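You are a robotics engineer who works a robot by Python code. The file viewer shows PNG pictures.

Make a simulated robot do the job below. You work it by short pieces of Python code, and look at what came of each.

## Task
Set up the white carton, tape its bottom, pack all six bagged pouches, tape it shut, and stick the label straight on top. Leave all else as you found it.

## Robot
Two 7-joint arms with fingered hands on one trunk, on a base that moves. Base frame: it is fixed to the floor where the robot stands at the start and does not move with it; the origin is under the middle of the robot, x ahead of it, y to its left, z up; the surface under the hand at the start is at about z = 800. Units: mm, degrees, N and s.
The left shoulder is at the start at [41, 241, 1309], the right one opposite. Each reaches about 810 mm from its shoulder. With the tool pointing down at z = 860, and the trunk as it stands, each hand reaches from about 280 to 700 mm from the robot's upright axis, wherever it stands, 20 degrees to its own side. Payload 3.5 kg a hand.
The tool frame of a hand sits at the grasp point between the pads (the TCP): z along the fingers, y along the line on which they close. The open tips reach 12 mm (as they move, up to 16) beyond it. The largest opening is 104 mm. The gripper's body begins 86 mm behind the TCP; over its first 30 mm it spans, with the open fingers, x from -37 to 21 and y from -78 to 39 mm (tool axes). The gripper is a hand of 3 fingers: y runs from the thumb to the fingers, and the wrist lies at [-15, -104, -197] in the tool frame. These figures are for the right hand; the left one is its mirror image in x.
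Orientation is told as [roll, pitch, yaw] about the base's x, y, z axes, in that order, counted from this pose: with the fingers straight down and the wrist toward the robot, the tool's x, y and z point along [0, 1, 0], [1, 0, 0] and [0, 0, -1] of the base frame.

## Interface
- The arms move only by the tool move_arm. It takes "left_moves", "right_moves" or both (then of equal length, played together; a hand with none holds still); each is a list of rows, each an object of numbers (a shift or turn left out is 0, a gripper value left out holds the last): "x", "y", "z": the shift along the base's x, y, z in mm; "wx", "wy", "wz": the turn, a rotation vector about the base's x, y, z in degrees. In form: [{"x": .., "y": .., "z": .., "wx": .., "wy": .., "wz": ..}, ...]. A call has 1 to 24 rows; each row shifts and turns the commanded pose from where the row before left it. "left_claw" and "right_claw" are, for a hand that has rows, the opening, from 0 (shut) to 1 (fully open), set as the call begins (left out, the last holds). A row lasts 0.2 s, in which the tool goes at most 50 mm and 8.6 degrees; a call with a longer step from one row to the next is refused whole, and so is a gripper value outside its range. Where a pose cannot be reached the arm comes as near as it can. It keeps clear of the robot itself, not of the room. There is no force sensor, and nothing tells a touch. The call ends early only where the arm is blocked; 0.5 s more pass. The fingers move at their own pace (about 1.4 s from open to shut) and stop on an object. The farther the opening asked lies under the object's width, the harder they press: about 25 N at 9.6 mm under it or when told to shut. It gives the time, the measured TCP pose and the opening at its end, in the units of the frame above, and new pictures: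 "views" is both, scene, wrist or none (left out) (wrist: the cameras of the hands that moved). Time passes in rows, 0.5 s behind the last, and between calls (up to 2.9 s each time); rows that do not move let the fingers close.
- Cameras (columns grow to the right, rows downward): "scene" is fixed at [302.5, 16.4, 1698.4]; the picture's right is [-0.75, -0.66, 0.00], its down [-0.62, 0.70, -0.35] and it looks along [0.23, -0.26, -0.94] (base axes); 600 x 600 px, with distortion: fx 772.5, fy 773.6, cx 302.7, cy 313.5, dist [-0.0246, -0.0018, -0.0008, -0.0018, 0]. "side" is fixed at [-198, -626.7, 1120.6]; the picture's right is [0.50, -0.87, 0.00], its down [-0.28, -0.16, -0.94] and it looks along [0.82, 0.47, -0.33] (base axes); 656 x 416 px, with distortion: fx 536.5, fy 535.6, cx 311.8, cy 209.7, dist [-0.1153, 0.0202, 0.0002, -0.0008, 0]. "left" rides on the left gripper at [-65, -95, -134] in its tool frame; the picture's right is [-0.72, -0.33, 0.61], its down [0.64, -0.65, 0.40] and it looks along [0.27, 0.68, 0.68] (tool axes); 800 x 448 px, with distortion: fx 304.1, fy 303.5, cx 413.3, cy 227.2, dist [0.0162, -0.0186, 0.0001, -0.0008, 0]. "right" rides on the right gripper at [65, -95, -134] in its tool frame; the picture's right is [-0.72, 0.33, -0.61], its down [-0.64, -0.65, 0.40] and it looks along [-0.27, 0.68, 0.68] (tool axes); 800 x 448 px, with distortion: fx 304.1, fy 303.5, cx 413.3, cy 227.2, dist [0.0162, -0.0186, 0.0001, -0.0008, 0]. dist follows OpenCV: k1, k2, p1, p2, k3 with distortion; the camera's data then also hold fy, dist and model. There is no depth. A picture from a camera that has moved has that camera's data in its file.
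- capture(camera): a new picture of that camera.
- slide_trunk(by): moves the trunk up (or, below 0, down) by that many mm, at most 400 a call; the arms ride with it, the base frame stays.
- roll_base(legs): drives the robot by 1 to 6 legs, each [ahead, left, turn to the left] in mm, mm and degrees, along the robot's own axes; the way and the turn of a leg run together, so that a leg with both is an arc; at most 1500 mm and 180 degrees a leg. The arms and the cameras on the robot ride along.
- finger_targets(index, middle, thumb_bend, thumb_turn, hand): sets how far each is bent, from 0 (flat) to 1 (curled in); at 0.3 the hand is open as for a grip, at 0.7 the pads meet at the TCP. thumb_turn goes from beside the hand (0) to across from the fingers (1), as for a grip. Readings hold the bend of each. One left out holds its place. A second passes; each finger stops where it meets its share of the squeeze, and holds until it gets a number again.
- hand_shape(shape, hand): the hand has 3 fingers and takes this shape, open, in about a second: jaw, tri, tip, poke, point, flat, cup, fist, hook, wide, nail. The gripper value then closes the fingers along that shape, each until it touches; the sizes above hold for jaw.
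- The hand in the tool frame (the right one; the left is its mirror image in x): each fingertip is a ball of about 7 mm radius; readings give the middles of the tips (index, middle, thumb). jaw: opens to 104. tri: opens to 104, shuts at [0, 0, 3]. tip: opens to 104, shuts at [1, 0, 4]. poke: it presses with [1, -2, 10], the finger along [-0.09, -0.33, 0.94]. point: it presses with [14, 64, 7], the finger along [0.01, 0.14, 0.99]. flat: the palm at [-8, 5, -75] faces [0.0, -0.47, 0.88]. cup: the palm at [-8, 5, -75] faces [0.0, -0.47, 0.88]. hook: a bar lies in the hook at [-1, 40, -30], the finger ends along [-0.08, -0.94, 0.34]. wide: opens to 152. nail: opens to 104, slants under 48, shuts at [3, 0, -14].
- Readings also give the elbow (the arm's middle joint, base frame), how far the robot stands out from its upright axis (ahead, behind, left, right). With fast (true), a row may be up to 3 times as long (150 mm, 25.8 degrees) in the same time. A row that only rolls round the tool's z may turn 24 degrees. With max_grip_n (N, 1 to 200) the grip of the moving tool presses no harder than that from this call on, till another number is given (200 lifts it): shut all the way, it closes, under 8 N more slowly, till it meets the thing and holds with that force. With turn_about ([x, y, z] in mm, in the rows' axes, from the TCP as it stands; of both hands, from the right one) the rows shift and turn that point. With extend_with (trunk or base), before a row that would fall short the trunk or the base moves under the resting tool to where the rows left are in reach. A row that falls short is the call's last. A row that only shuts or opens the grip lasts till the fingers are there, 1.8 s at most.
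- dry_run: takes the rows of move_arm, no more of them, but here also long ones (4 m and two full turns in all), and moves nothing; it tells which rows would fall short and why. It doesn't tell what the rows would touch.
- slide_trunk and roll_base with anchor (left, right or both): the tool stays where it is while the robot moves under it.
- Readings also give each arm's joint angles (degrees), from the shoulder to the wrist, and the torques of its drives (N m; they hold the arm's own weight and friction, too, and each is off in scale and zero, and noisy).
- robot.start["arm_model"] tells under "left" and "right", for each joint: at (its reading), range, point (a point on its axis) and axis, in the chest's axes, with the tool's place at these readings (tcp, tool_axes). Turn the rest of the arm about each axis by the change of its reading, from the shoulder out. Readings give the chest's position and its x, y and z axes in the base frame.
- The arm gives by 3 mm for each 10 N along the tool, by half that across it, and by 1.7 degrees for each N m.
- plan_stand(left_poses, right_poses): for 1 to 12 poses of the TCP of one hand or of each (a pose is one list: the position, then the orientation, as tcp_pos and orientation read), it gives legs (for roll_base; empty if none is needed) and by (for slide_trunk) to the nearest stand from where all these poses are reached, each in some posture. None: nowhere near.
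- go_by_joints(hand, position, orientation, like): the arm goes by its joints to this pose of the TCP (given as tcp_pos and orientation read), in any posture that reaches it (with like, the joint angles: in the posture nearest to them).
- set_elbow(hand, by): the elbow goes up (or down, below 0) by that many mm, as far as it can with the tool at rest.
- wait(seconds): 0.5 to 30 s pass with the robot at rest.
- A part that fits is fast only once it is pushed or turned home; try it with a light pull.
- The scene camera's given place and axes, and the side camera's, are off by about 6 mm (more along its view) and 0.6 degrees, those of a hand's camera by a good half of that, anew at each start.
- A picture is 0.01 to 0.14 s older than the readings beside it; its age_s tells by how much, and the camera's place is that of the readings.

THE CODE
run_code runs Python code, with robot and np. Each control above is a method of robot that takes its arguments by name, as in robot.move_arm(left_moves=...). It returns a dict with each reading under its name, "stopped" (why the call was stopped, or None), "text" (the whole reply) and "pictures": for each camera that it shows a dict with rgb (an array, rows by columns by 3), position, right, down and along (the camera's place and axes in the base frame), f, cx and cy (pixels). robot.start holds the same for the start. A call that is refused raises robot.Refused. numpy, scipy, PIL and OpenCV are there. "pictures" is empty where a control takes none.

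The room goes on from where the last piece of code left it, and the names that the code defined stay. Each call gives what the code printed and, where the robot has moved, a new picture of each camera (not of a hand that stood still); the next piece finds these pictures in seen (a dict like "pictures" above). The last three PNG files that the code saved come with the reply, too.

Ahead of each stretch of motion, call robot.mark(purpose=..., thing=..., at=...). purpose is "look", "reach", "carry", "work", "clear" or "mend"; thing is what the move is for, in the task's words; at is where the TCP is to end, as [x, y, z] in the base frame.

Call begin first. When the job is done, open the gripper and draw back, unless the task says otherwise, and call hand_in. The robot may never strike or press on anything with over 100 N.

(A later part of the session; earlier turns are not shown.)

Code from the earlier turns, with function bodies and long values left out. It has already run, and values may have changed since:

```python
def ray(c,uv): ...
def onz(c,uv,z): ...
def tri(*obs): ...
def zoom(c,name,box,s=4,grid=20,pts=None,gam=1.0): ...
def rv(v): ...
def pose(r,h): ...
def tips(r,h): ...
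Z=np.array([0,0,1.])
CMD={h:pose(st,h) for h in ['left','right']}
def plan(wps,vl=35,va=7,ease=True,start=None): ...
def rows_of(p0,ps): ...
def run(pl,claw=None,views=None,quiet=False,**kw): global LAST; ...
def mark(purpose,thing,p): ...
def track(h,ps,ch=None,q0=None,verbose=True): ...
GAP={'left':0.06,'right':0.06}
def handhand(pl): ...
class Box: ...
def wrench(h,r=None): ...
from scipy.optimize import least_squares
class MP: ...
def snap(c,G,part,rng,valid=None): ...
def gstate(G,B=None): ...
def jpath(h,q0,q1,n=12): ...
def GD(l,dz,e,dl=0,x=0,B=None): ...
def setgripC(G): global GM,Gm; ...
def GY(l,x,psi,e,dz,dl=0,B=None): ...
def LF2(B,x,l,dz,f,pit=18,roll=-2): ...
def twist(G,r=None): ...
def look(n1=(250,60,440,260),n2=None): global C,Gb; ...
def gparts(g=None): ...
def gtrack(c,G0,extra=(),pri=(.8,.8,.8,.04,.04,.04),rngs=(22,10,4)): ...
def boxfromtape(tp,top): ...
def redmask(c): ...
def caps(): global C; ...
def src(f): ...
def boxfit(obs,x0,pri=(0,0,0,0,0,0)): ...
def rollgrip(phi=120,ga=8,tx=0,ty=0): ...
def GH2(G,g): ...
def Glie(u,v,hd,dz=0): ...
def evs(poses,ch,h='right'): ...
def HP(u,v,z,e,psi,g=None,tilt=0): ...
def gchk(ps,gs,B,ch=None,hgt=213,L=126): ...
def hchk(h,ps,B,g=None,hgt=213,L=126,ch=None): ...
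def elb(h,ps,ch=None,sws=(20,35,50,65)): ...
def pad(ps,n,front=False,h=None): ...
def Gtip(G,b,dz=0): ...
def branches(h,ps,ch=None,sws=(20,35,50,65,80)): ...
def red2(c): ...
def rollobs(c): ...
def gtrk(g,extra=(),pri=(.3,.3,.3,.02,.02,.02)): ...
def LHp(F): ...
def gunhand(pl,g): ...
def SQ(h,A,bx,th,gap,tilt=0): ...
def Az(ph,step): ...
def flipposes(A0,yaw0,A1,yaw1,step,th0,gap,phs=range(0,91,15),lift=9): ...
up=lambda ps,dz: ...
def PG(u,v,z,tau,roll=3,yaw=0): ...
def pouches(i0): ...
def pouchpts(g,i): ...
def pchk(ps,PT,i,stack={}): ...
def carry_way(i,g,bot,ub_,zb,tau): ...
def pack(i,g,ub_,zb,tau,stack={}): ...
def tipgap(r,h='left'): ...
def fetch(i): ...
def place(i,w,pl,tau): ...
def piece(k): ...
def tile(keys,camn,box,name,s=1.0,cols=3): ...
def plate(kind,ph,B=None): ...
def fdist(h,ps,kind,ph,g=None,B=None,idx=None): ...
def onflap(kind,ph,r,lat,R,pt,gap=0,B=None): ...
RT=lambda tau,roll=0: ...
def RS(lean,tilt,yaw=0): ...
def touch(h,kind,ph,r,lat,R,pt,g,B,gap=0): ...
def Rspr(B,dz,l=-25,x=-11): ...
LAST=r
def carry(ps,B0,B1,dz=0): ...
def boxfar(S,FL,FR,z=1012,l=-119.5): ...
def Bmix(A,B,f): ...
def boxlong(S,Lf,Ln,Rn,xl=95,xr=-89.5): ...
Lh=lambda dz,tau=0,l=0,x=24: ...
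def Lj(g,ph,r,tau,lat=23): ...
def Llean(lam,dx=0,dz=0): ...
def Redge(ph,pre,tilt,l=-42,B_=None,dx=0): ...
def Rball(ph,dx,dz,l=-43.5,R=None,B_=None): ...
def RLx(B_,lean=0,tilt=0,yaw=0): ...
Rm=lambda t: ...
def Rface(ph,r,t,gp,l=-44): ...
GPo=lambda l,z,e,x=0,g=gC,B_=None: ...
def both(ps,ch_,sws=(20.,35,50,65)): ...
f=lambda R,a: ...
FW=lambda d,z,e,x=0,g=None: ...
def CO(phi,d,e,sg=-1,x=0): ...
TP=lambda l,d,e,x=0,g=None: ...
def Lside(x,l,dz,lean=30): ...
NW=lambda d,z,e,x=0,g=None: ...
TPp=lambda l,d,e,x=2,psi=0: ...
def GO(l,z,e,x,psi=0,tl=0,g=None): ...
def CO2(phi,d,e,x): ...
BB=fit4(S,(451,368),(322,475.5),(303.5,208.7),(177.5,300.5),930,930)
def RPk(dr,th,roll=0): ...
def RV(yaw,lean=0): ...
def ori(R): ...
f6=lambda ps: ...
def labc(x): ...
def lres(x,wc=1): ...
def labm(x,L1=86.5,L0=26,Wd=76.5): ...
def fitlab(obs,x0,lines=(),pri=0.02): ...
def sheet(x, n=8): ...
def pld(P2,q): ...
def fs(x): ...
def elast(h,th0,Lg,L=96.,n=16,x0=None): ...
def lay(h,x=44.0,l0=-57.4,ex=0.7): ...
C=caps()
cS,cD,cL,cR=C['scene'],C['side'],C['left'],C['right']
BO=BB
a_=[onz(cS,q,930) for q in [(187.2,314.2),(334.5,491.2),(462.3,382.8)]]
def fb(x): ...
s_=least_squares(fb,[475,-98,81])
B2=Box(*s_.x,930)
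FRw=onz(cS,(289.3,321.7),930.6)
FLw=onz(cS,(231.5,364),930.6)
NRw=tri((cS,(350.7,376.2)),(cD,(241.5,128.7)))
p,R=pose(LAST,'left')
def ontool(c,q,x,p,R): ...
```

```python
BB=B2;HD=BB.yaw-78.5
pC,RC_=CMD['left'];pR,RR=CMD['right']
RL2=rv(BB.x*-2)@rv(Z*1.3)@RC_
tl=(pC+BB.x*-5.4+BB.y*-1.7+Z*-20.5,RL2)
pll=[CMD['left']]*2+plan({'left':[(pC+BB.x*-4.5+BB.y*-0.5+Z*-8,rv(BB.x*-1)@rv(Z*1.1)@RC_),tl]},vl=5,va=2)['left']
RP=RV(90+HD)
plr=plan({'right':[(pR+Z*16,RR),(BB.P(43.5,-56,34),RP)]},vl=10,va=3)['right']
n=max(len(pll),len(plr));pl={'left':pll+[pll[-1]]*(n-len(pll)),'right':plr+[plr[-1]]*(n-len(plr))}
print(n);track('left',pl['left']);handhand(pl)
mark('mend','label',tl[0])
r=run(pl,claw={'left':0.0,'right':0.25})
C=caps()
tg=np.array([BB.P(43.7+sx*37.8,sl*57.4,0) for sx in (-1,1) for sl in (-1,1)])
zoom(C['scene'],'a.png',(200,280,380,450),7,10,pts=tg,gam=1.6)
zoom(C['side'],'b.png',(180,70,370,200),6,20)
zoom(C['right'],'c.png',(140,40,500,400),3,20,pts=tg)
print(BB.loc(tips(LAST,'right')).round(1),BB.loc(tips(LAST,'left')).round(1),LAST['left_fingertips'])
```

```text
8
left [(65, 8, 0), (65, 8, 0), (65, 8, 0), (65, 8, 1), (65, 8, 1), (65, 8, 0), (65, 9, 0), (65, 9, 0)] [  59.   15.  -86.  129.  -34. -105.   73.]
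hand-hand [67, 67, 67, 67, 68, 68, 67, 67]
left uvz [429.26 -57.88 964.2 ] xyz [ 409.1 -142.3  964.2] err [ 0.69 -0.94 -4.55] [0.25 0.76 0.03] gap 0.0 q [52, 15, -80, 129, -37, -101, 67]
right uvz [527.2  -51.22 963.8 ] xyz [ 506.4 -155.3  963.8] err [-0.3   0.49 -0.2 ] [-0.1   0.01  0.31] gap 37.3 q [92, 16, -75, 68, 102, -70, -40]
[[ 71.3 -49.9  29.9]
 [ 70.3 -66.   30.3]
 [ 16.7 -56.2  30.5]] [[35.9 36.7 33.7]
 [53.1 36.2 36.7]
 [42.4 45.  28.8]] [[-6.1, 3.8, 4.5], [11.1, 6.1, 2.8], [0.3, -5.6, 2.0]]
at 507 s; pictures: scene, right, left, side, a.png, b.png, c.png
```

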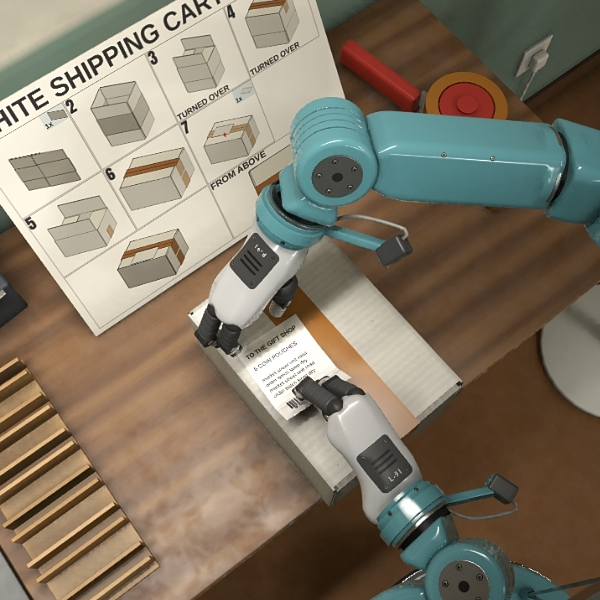

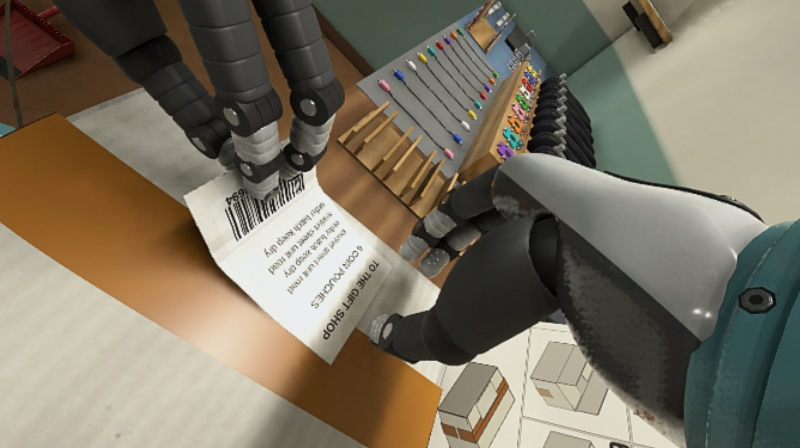

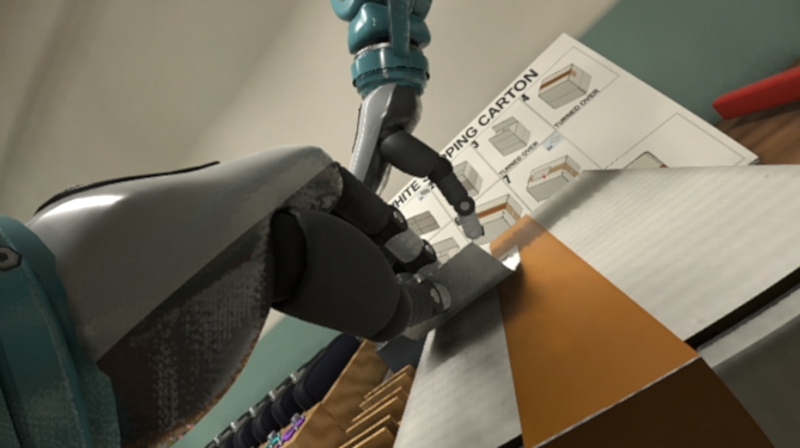

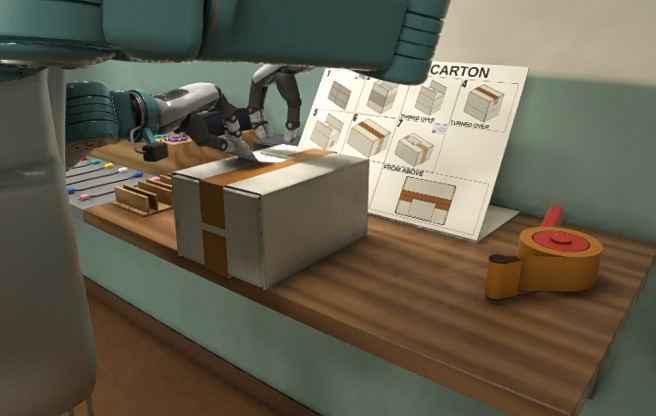

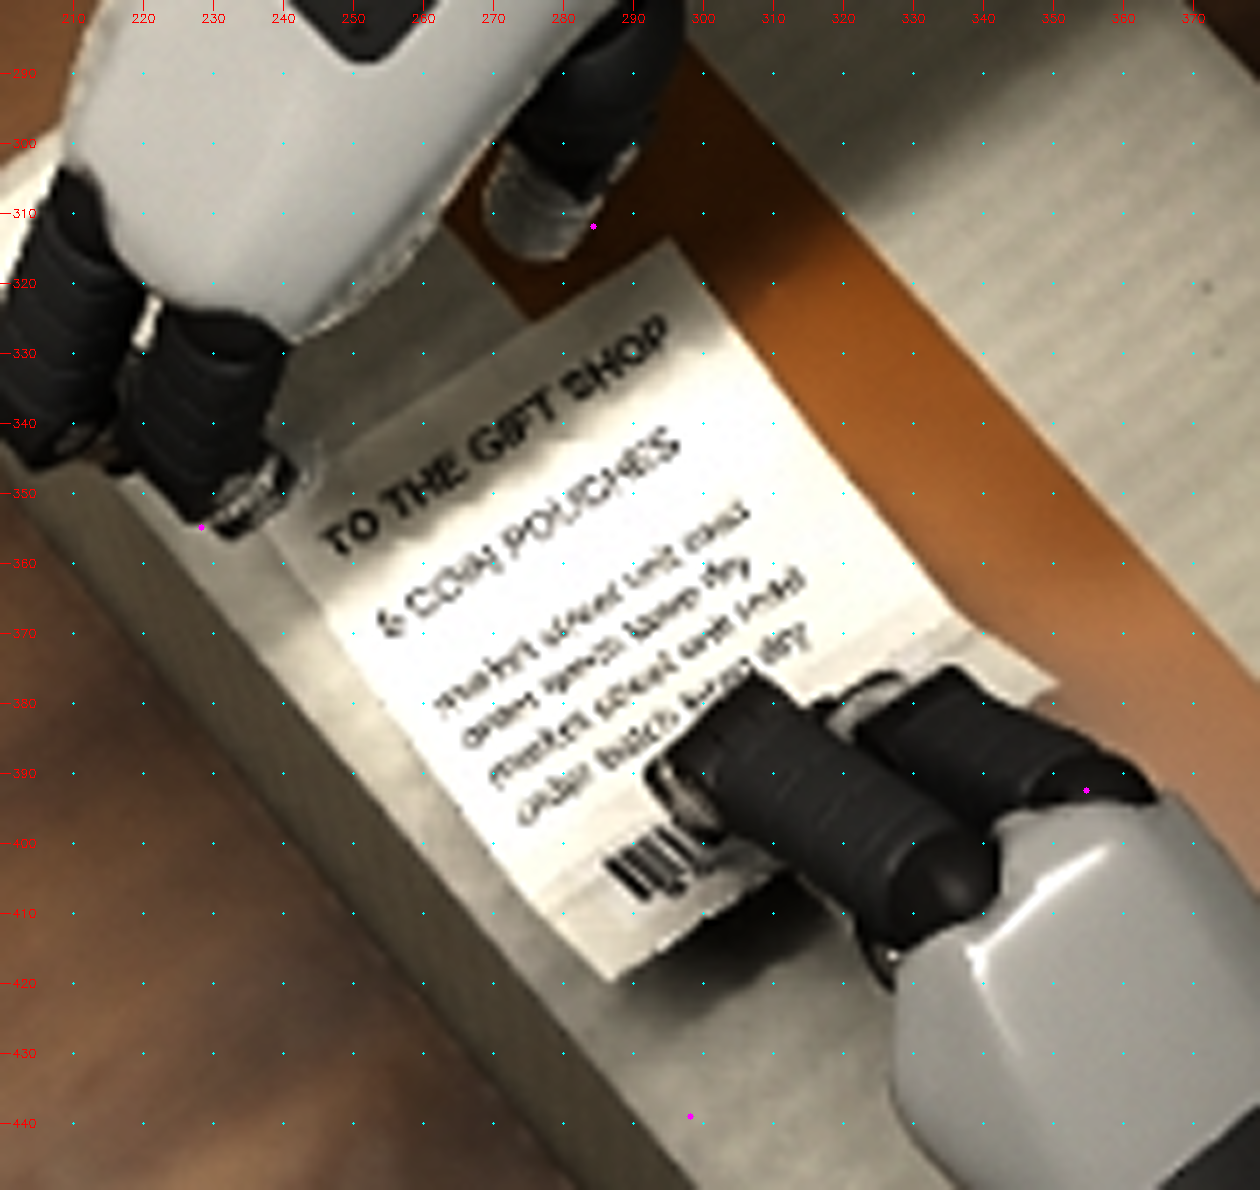

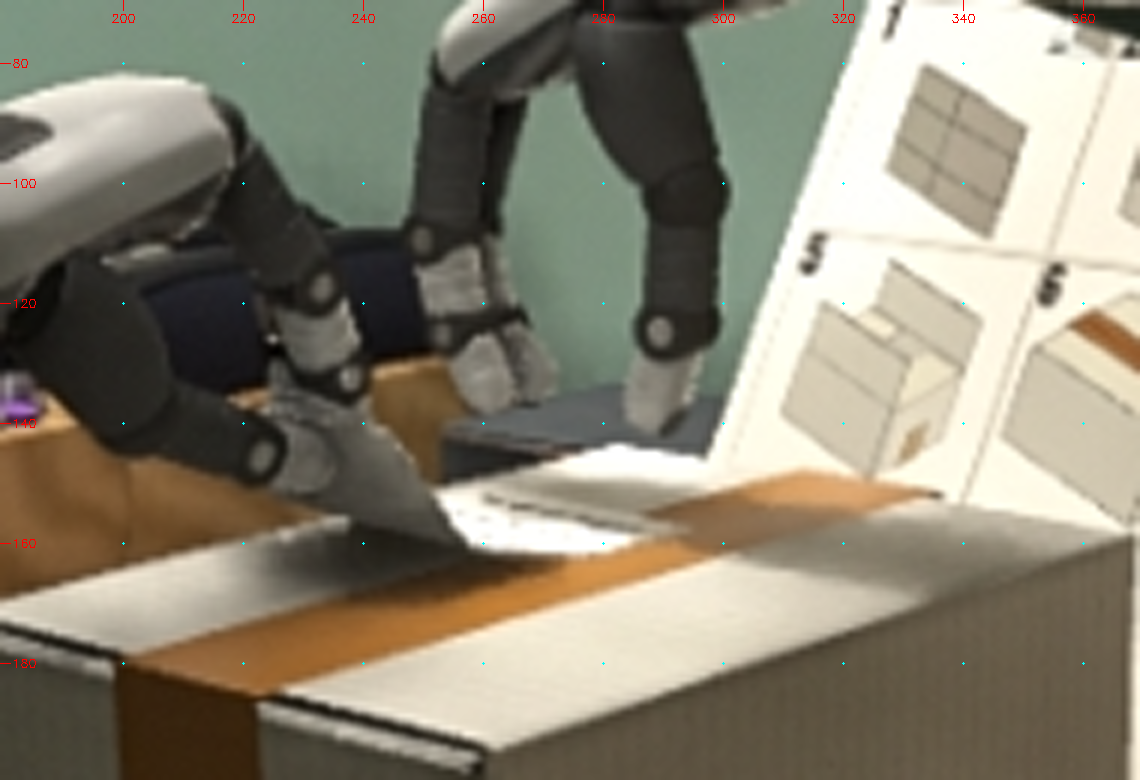

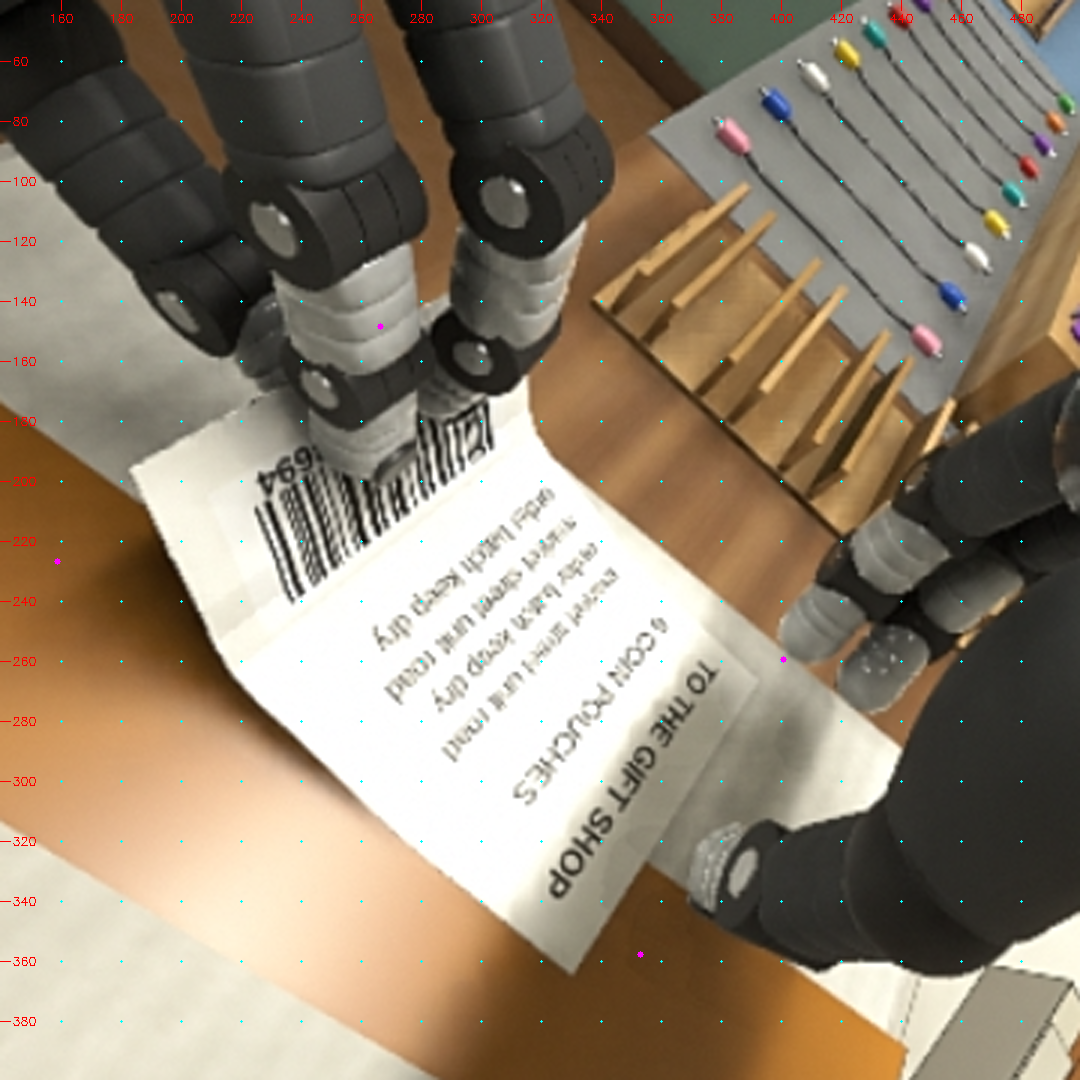

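```python
cS,cD,cL,cR=C['scene'],C['side'],C['left'],C['right']
print('box',BB.loc(np.array([onz(cS,q,930) for q in [(187.2,314.2),(334.5,491.2),(462.3,382.8)]])).round(1))
print('scene',BB.loc(np.array([onz(cS,q,930.6) for q in [(295,313.3),(275.5,325.5),(246,343.5),(305,326.5),(320.5,347),(242.5,361.5),(262,386.5)]])).round(1))
print('right',BB.loc(np.array([onz(cR,q,930.6) for q in [(330.3,364),(355,326.7),(391,267),(308.5,345),(262,306)]])).round(1))
NRw=tri((cS,(351,377.3)),(cR,(182.5,195.5)));print(BB.loc(NRw[0][None]).round(1),NRw[1],BB.loc(onz(cS,(286.3,419.8),NRw[0][2])[None]).round(1))
print(BB.loc(tri((cS,(351,377.3)),(cD,(241.5,139.5)))[0][None]).round(1))
print('H',BB.loc(tri((cS,(338,368.5)),(cR,(212.5,253)))[0][None]).round(1),BB.loc(tri((cS,(335.5,366)),(cR,(224,273)))[0][None]).round(1))
zoom(cS,'a.png',(170,280,480,520),4,20,pts=np.array([BB.P(sx*87.4,sl*120.7,0) for sx in (-1,1) for sl in (-1,1)]))
zoom(cD,'c.png',(195,115,305,180),11,10,gam=1.2)
```

```text
box [[  87.5 -120.9    0. ]
 [  86.9  120.3    0. ]
 [ -87.   121.     0. ]]
scene [[ -1.7 -48.6   0.6]
 [ 23.  -51.1   0.6]
 [ 59.6 -55.2   0.6]
 [ -0.4 -30.3   0.6]
 [  1.6  -2.4   0.6]
 [ 74.6 -42.    0.6]
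 [ 75.7  -8.1   0.6]]
right [[ -3.4 -47.2   0.6]
 [ 20.6 -49.8   0.6]
 [ 70.3 -53.1   0.6]
 [ -1.5 -31.7   0.6]
 [  1.9  -0.9   0.6]]
[[ 7.1 49.8 38.7]] [0.62 0.62] [[83.5 41.6 38.7]]
[[ 9.6 51.1 44. ]]
H [[ 5.3 30.5 13.7]] [[ 3.8 23.3  3. ]]
at 507 s; pictures: a.png, c.png
```

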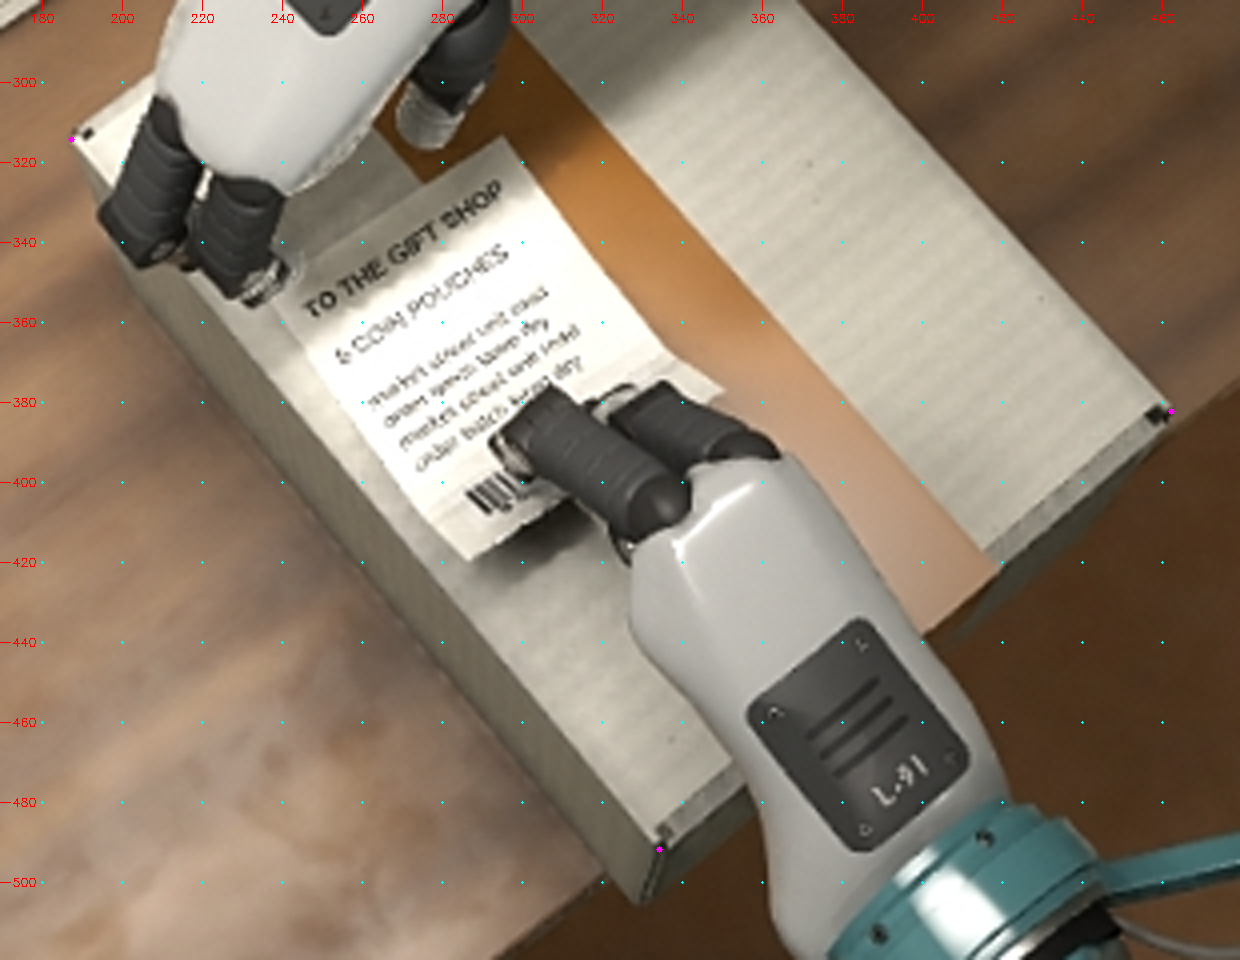

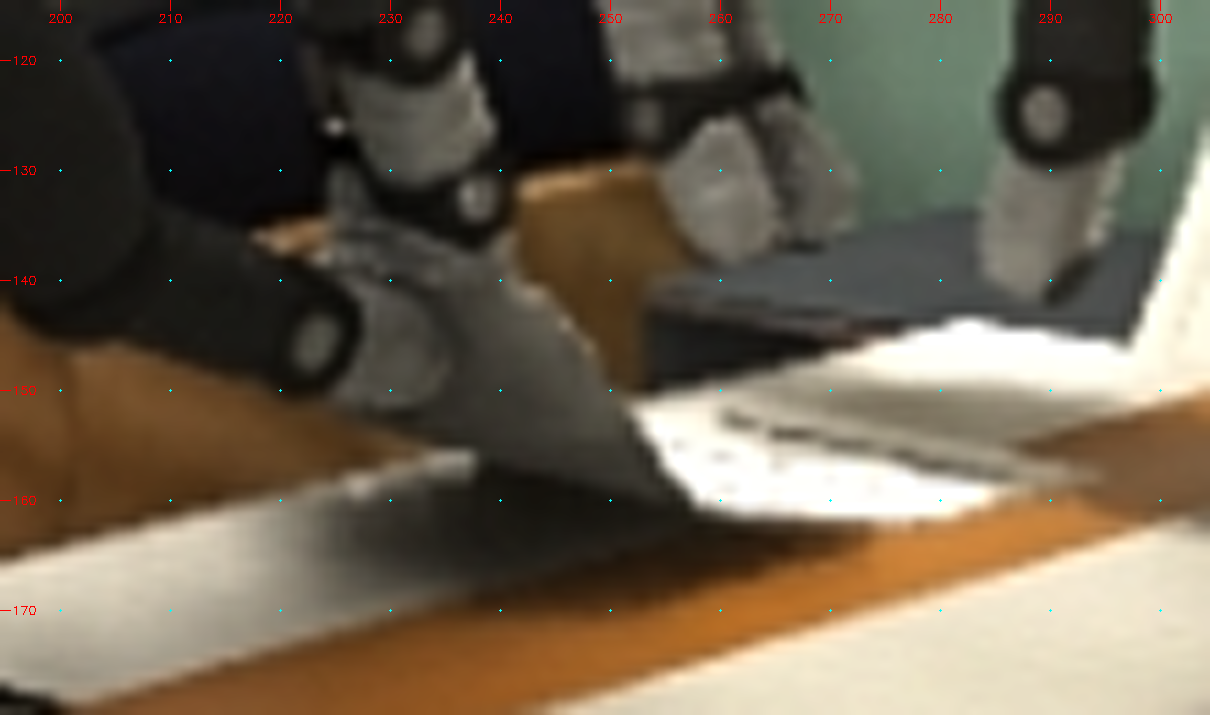

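```python
pC,RC_=CMD['left'];piv=BB.P(45.3,45.7,38)
def turned(f):
    Rz_=rv(Z*5.4*f);return piv+Rz_@(pC-piv)+f*(BB.x*-1.5+BB.y*-3.0),Rz_@RC_
pl={'left':[turned(f) for f in (.2,.5,.8,1)]}
track('left',pl['left'])
mark('mend','label',pl['left'][-1][0])
r=run(pl)
C=caps();cS,cD,cL,cR=C['scene'],C['side'],C['left'],C['right']
zoom(C['scene'],'a.png',(200,280,380,450),7,10,pts=tg,gam=1.6)
zoom(C['right'],'c.png',(140,40,500,400),3,20,pts=tg)
```

```text
left [(55, 14, 2), (55, 12, 1), (55, 10, 1), (55, 9, 1)] [  51.   10.  -80.  125.  -42. -105.   66.]
left uvz [431.94 -57.54 964.5 ] xyz [ 411.8 -142.5  964.5] err [ 0.4   0.6  -4.25] [0.19 0.88 0.13] gap 0.0 q [49, 10, -78, 125, -42, -104, 64]
at 508 s; pictures: scene, left, side, a.png, c.png
```

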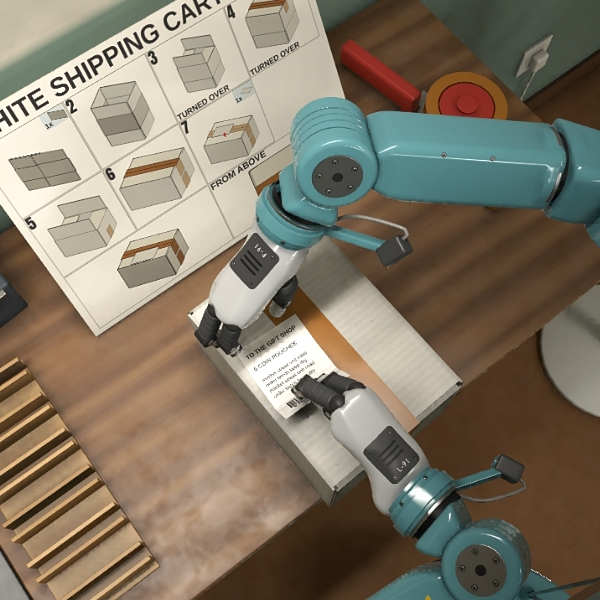

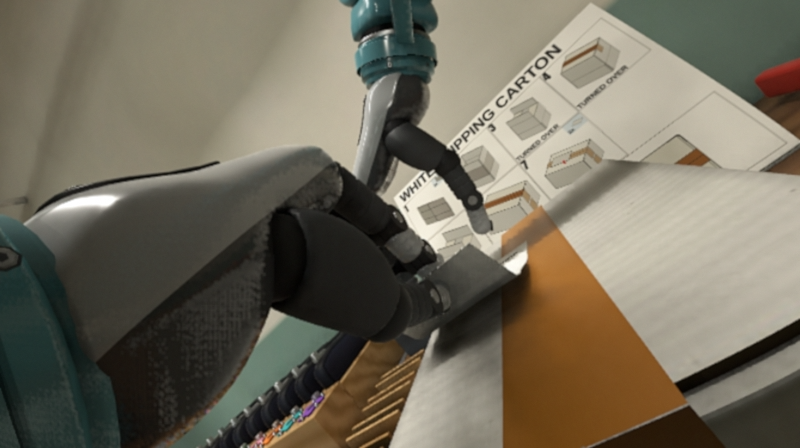

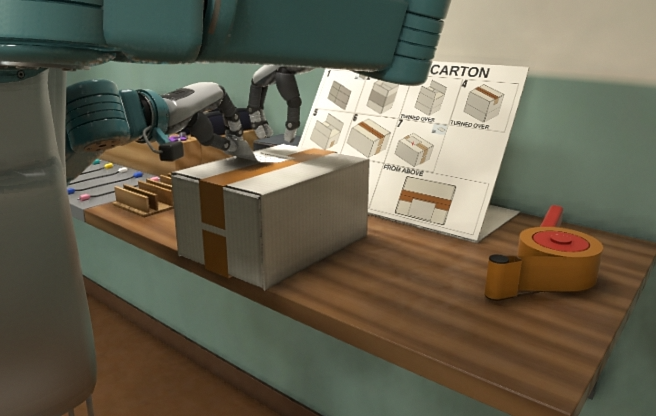

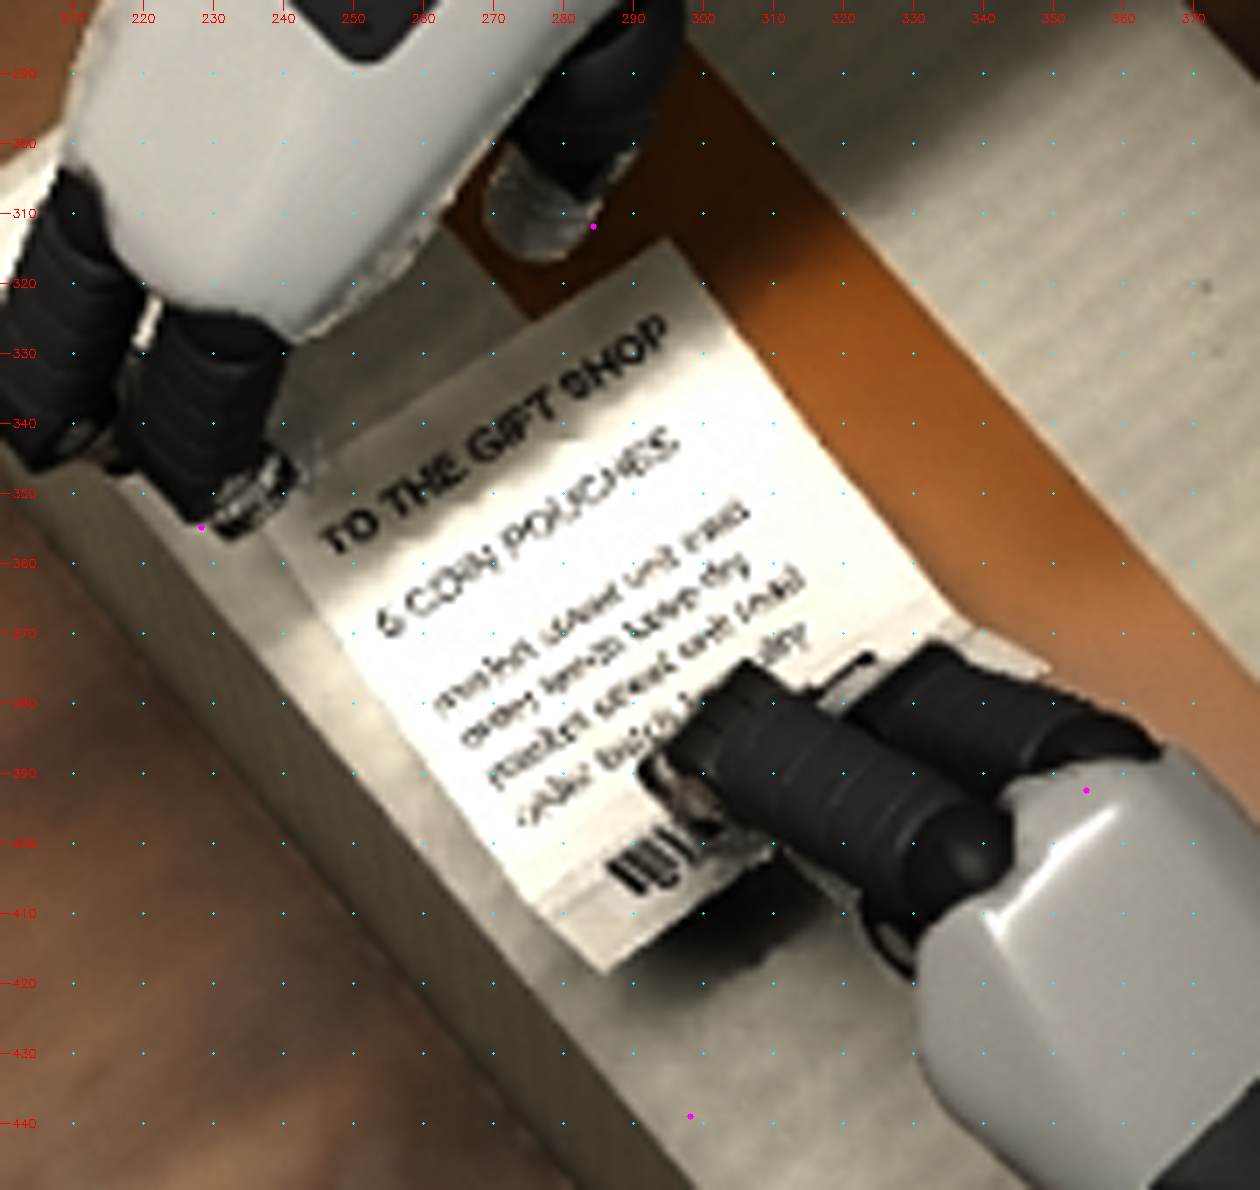

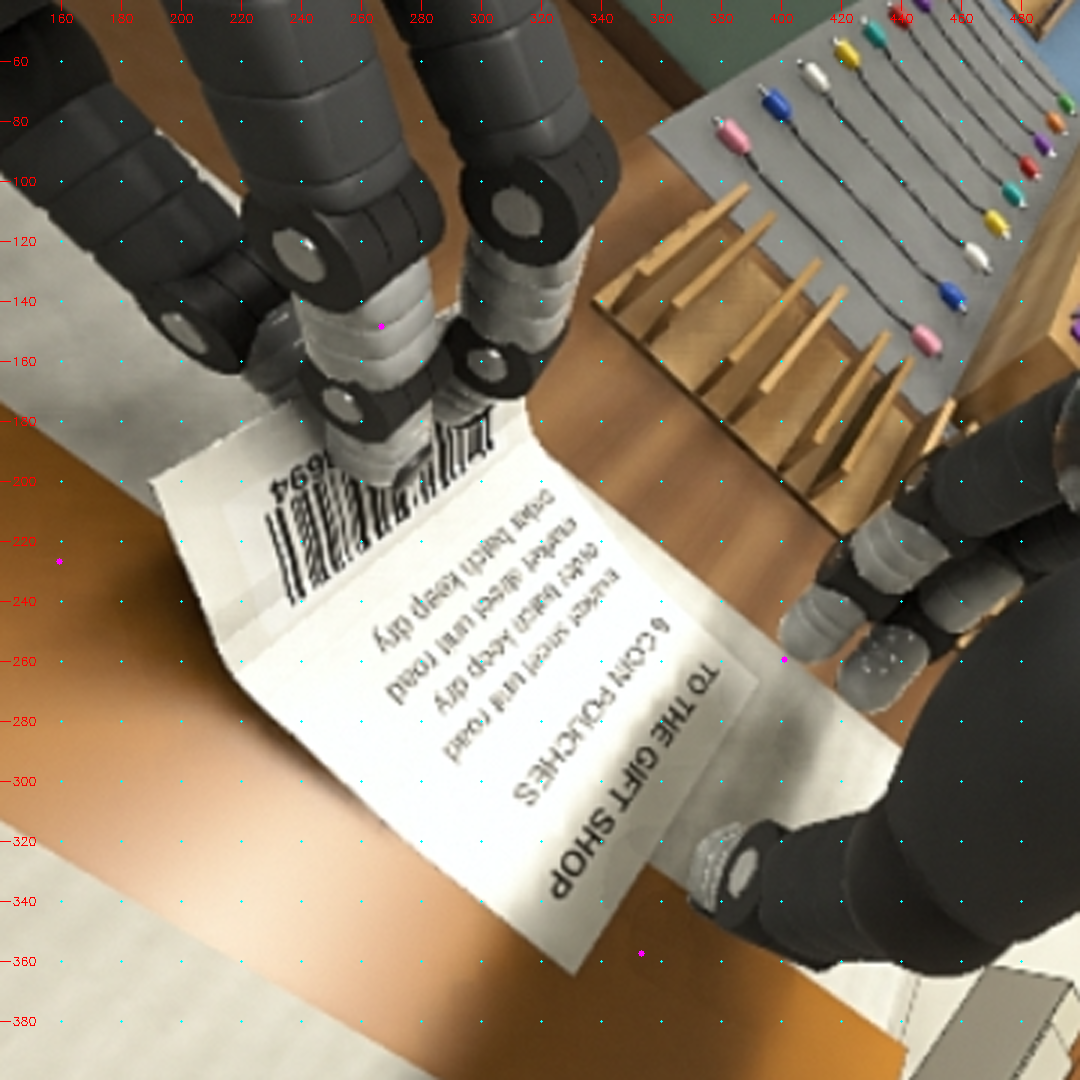

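```python
pC,RC_=CMD['left'];pR,RR=CMD['right']
peel=[(pC+BB.y*(l_-37)+Z*(z_-30),RC_) for l_,z_ in [(30,42),(22,55),(12,72),(4,88),(0,104)]]
pll=plan({'left':peel},vl=8,va=2)['left']
plr=plan({'right':[(BB.P(43.5,-78,27),RP),(BB.P(43.5,-84,15),RP)]},vl=14,va=3)['right']+[(BB.P(43.5,-84,z),RP) for z in (11,8.3)]
pl={'left':[CMD['left']]*(len(plr)-1)+pll,'right':plr+[plr[-1]]*(len(pll)-1)}
GAP['left']=0.0
print(len(pl['left']));track('left',pl['left']);track('right',pl['right']);handhand(pl);hchk('left',pl['left'],BB,0.0,hgt=129,L=122)
r=robot.dry_run(left_moves=rows_of(CMD['left'],pl['left']),right_moves=rows_of(CMD['right'],pl['right']));print(r['text'])
```

```text
17
left [(55, 9, 1), (55, 9, 0), (55, 9, 0), (55, 9, 0), (55, 9, 0), (55, 9, 0), (55, 9, 1), (55, 9, 1), (55, 9, 1), (55, 9, 1), (55, 9, 1), (55, 9, 1), (55, 9, 1), (55, 9, 0), (55, 9, 0), (55, 8, 0), (55, 8, 0)] [  59.    6.  -69.  125.  -32. -106.   57.]
right [(80, 38, 2), (80, 36, 5), (80, 34, 3), (80, 34, 1), (80, 34, 0), (80, 34, 0), (80, 34, 0), (80, 34, 0), (80, 34, 0), (80, 34, 0), (80, 34, 0), (80, 34, 0), (80, 34, 0), (80, 34, 0), (80, 34, 0), (80, 34, 0), (80, 34, 0)] [ 92.  11. -78.  55. 105. -69. -50.]
hand-hand [76, 86, 85, 83, 81, 77, 72, 68, 64, 60, 57, 55, 53, 51, 51, 51, 50]
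left box [21, 21, 21, 21, 21, 24, 31, 37, 44, 50, 57, 63, 70, 77, 84, 91, 95] body 20 table 150 board 285
every row is in reach
left fingertips at the last pose, as now bent (base frame): [[453.0, -155.0, 1039.0], [457.0, -138.0, 1040.0], [446.0, -149.0, 1033.0]]
right fingertips at the last pose, as now bent (base frame): [[532.0, -132.0, 934.0], [549.0, -136.0, 934.0], [530.0, -186.0, 935.0]]
at 508 s; pictures: scene, side
```

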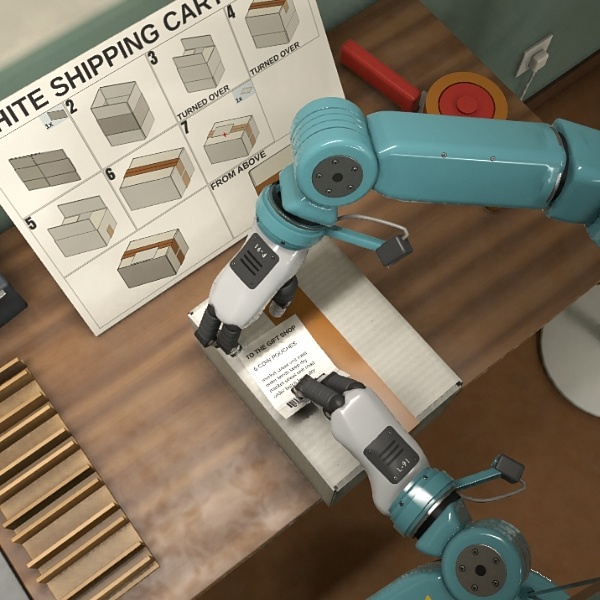

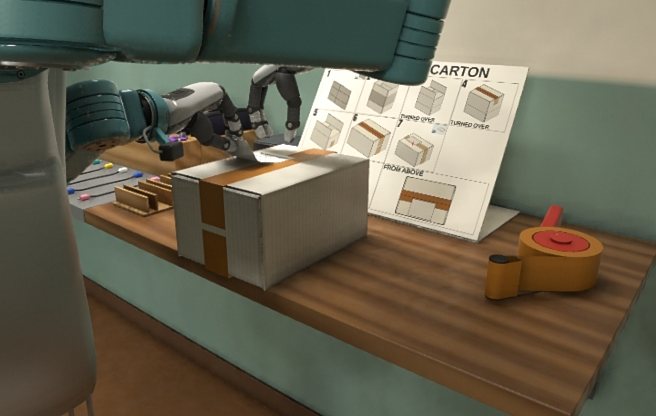

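```python
k=10
PLrest={h:pl[h][k:] for h in pl}
mark('mend','label',pl['left'][-1][0])
r=run({h:pl[h][:k] for h in pl})
C=caps();cS,cD,cL,cR=C['scene'],C['side'],C['left'],C['right']
zoom(C['scene'],'a.png',(170,270,380,450),6,10,pts=tg,gam=1.6)
zoom(C['side'],'b.png',(180,70,370,200),6,20)
zoom(C['right'],'c.png',(140,0,500,360),3,20,pts=tg)
print(BB.loc(tips(LAST,'right')).round(1),BB.loc(tips(LAST,'left')).round(1),LAST['left_fingertips'],wrench('left'),wrench('right'))
```

```text
left uvz [449.61 -57.11 994.7 ] xyz [ 429.2 -145.6  994.7] err [ 0.46  0.15 -3.25] [0.19 0.88 0.13] gap 0.0 q [52, 8, -73, 125, -38, -104, 61]
right uvz [556.82 -49.89 942.  ] xyz [ 535.7 -159.9  942. ] err [1.32 0.13 3.7 ] [ 0.18 -0.13  0.11] gap 40.4 q [91, 11, -74, 54, 102, -71, -50]
[[ 69.8 -80.4   9.1]
 [ 70.2 -95.7   8.6]
 [ 16.9 -85.3   9.4]] [[36.9 15.5 65.2]
 [52.5 17.8 65.2]
 [40.8 24.1 58.5]] [[-5.5, 4.7, 4.0], [10.2, 4.1, 3.5], [-0.9, -5.8, 2.9]] (array([ -3.1,   1.3, -15.5]), array([0.11, 0.52, 0.08])) (array([ 8.8,  0.9, 12.3]), array([ 0.11, -0.08,  0.06]))
at 511 s; pictures: scene, right, left, side, a.png, b.png, c.png
```

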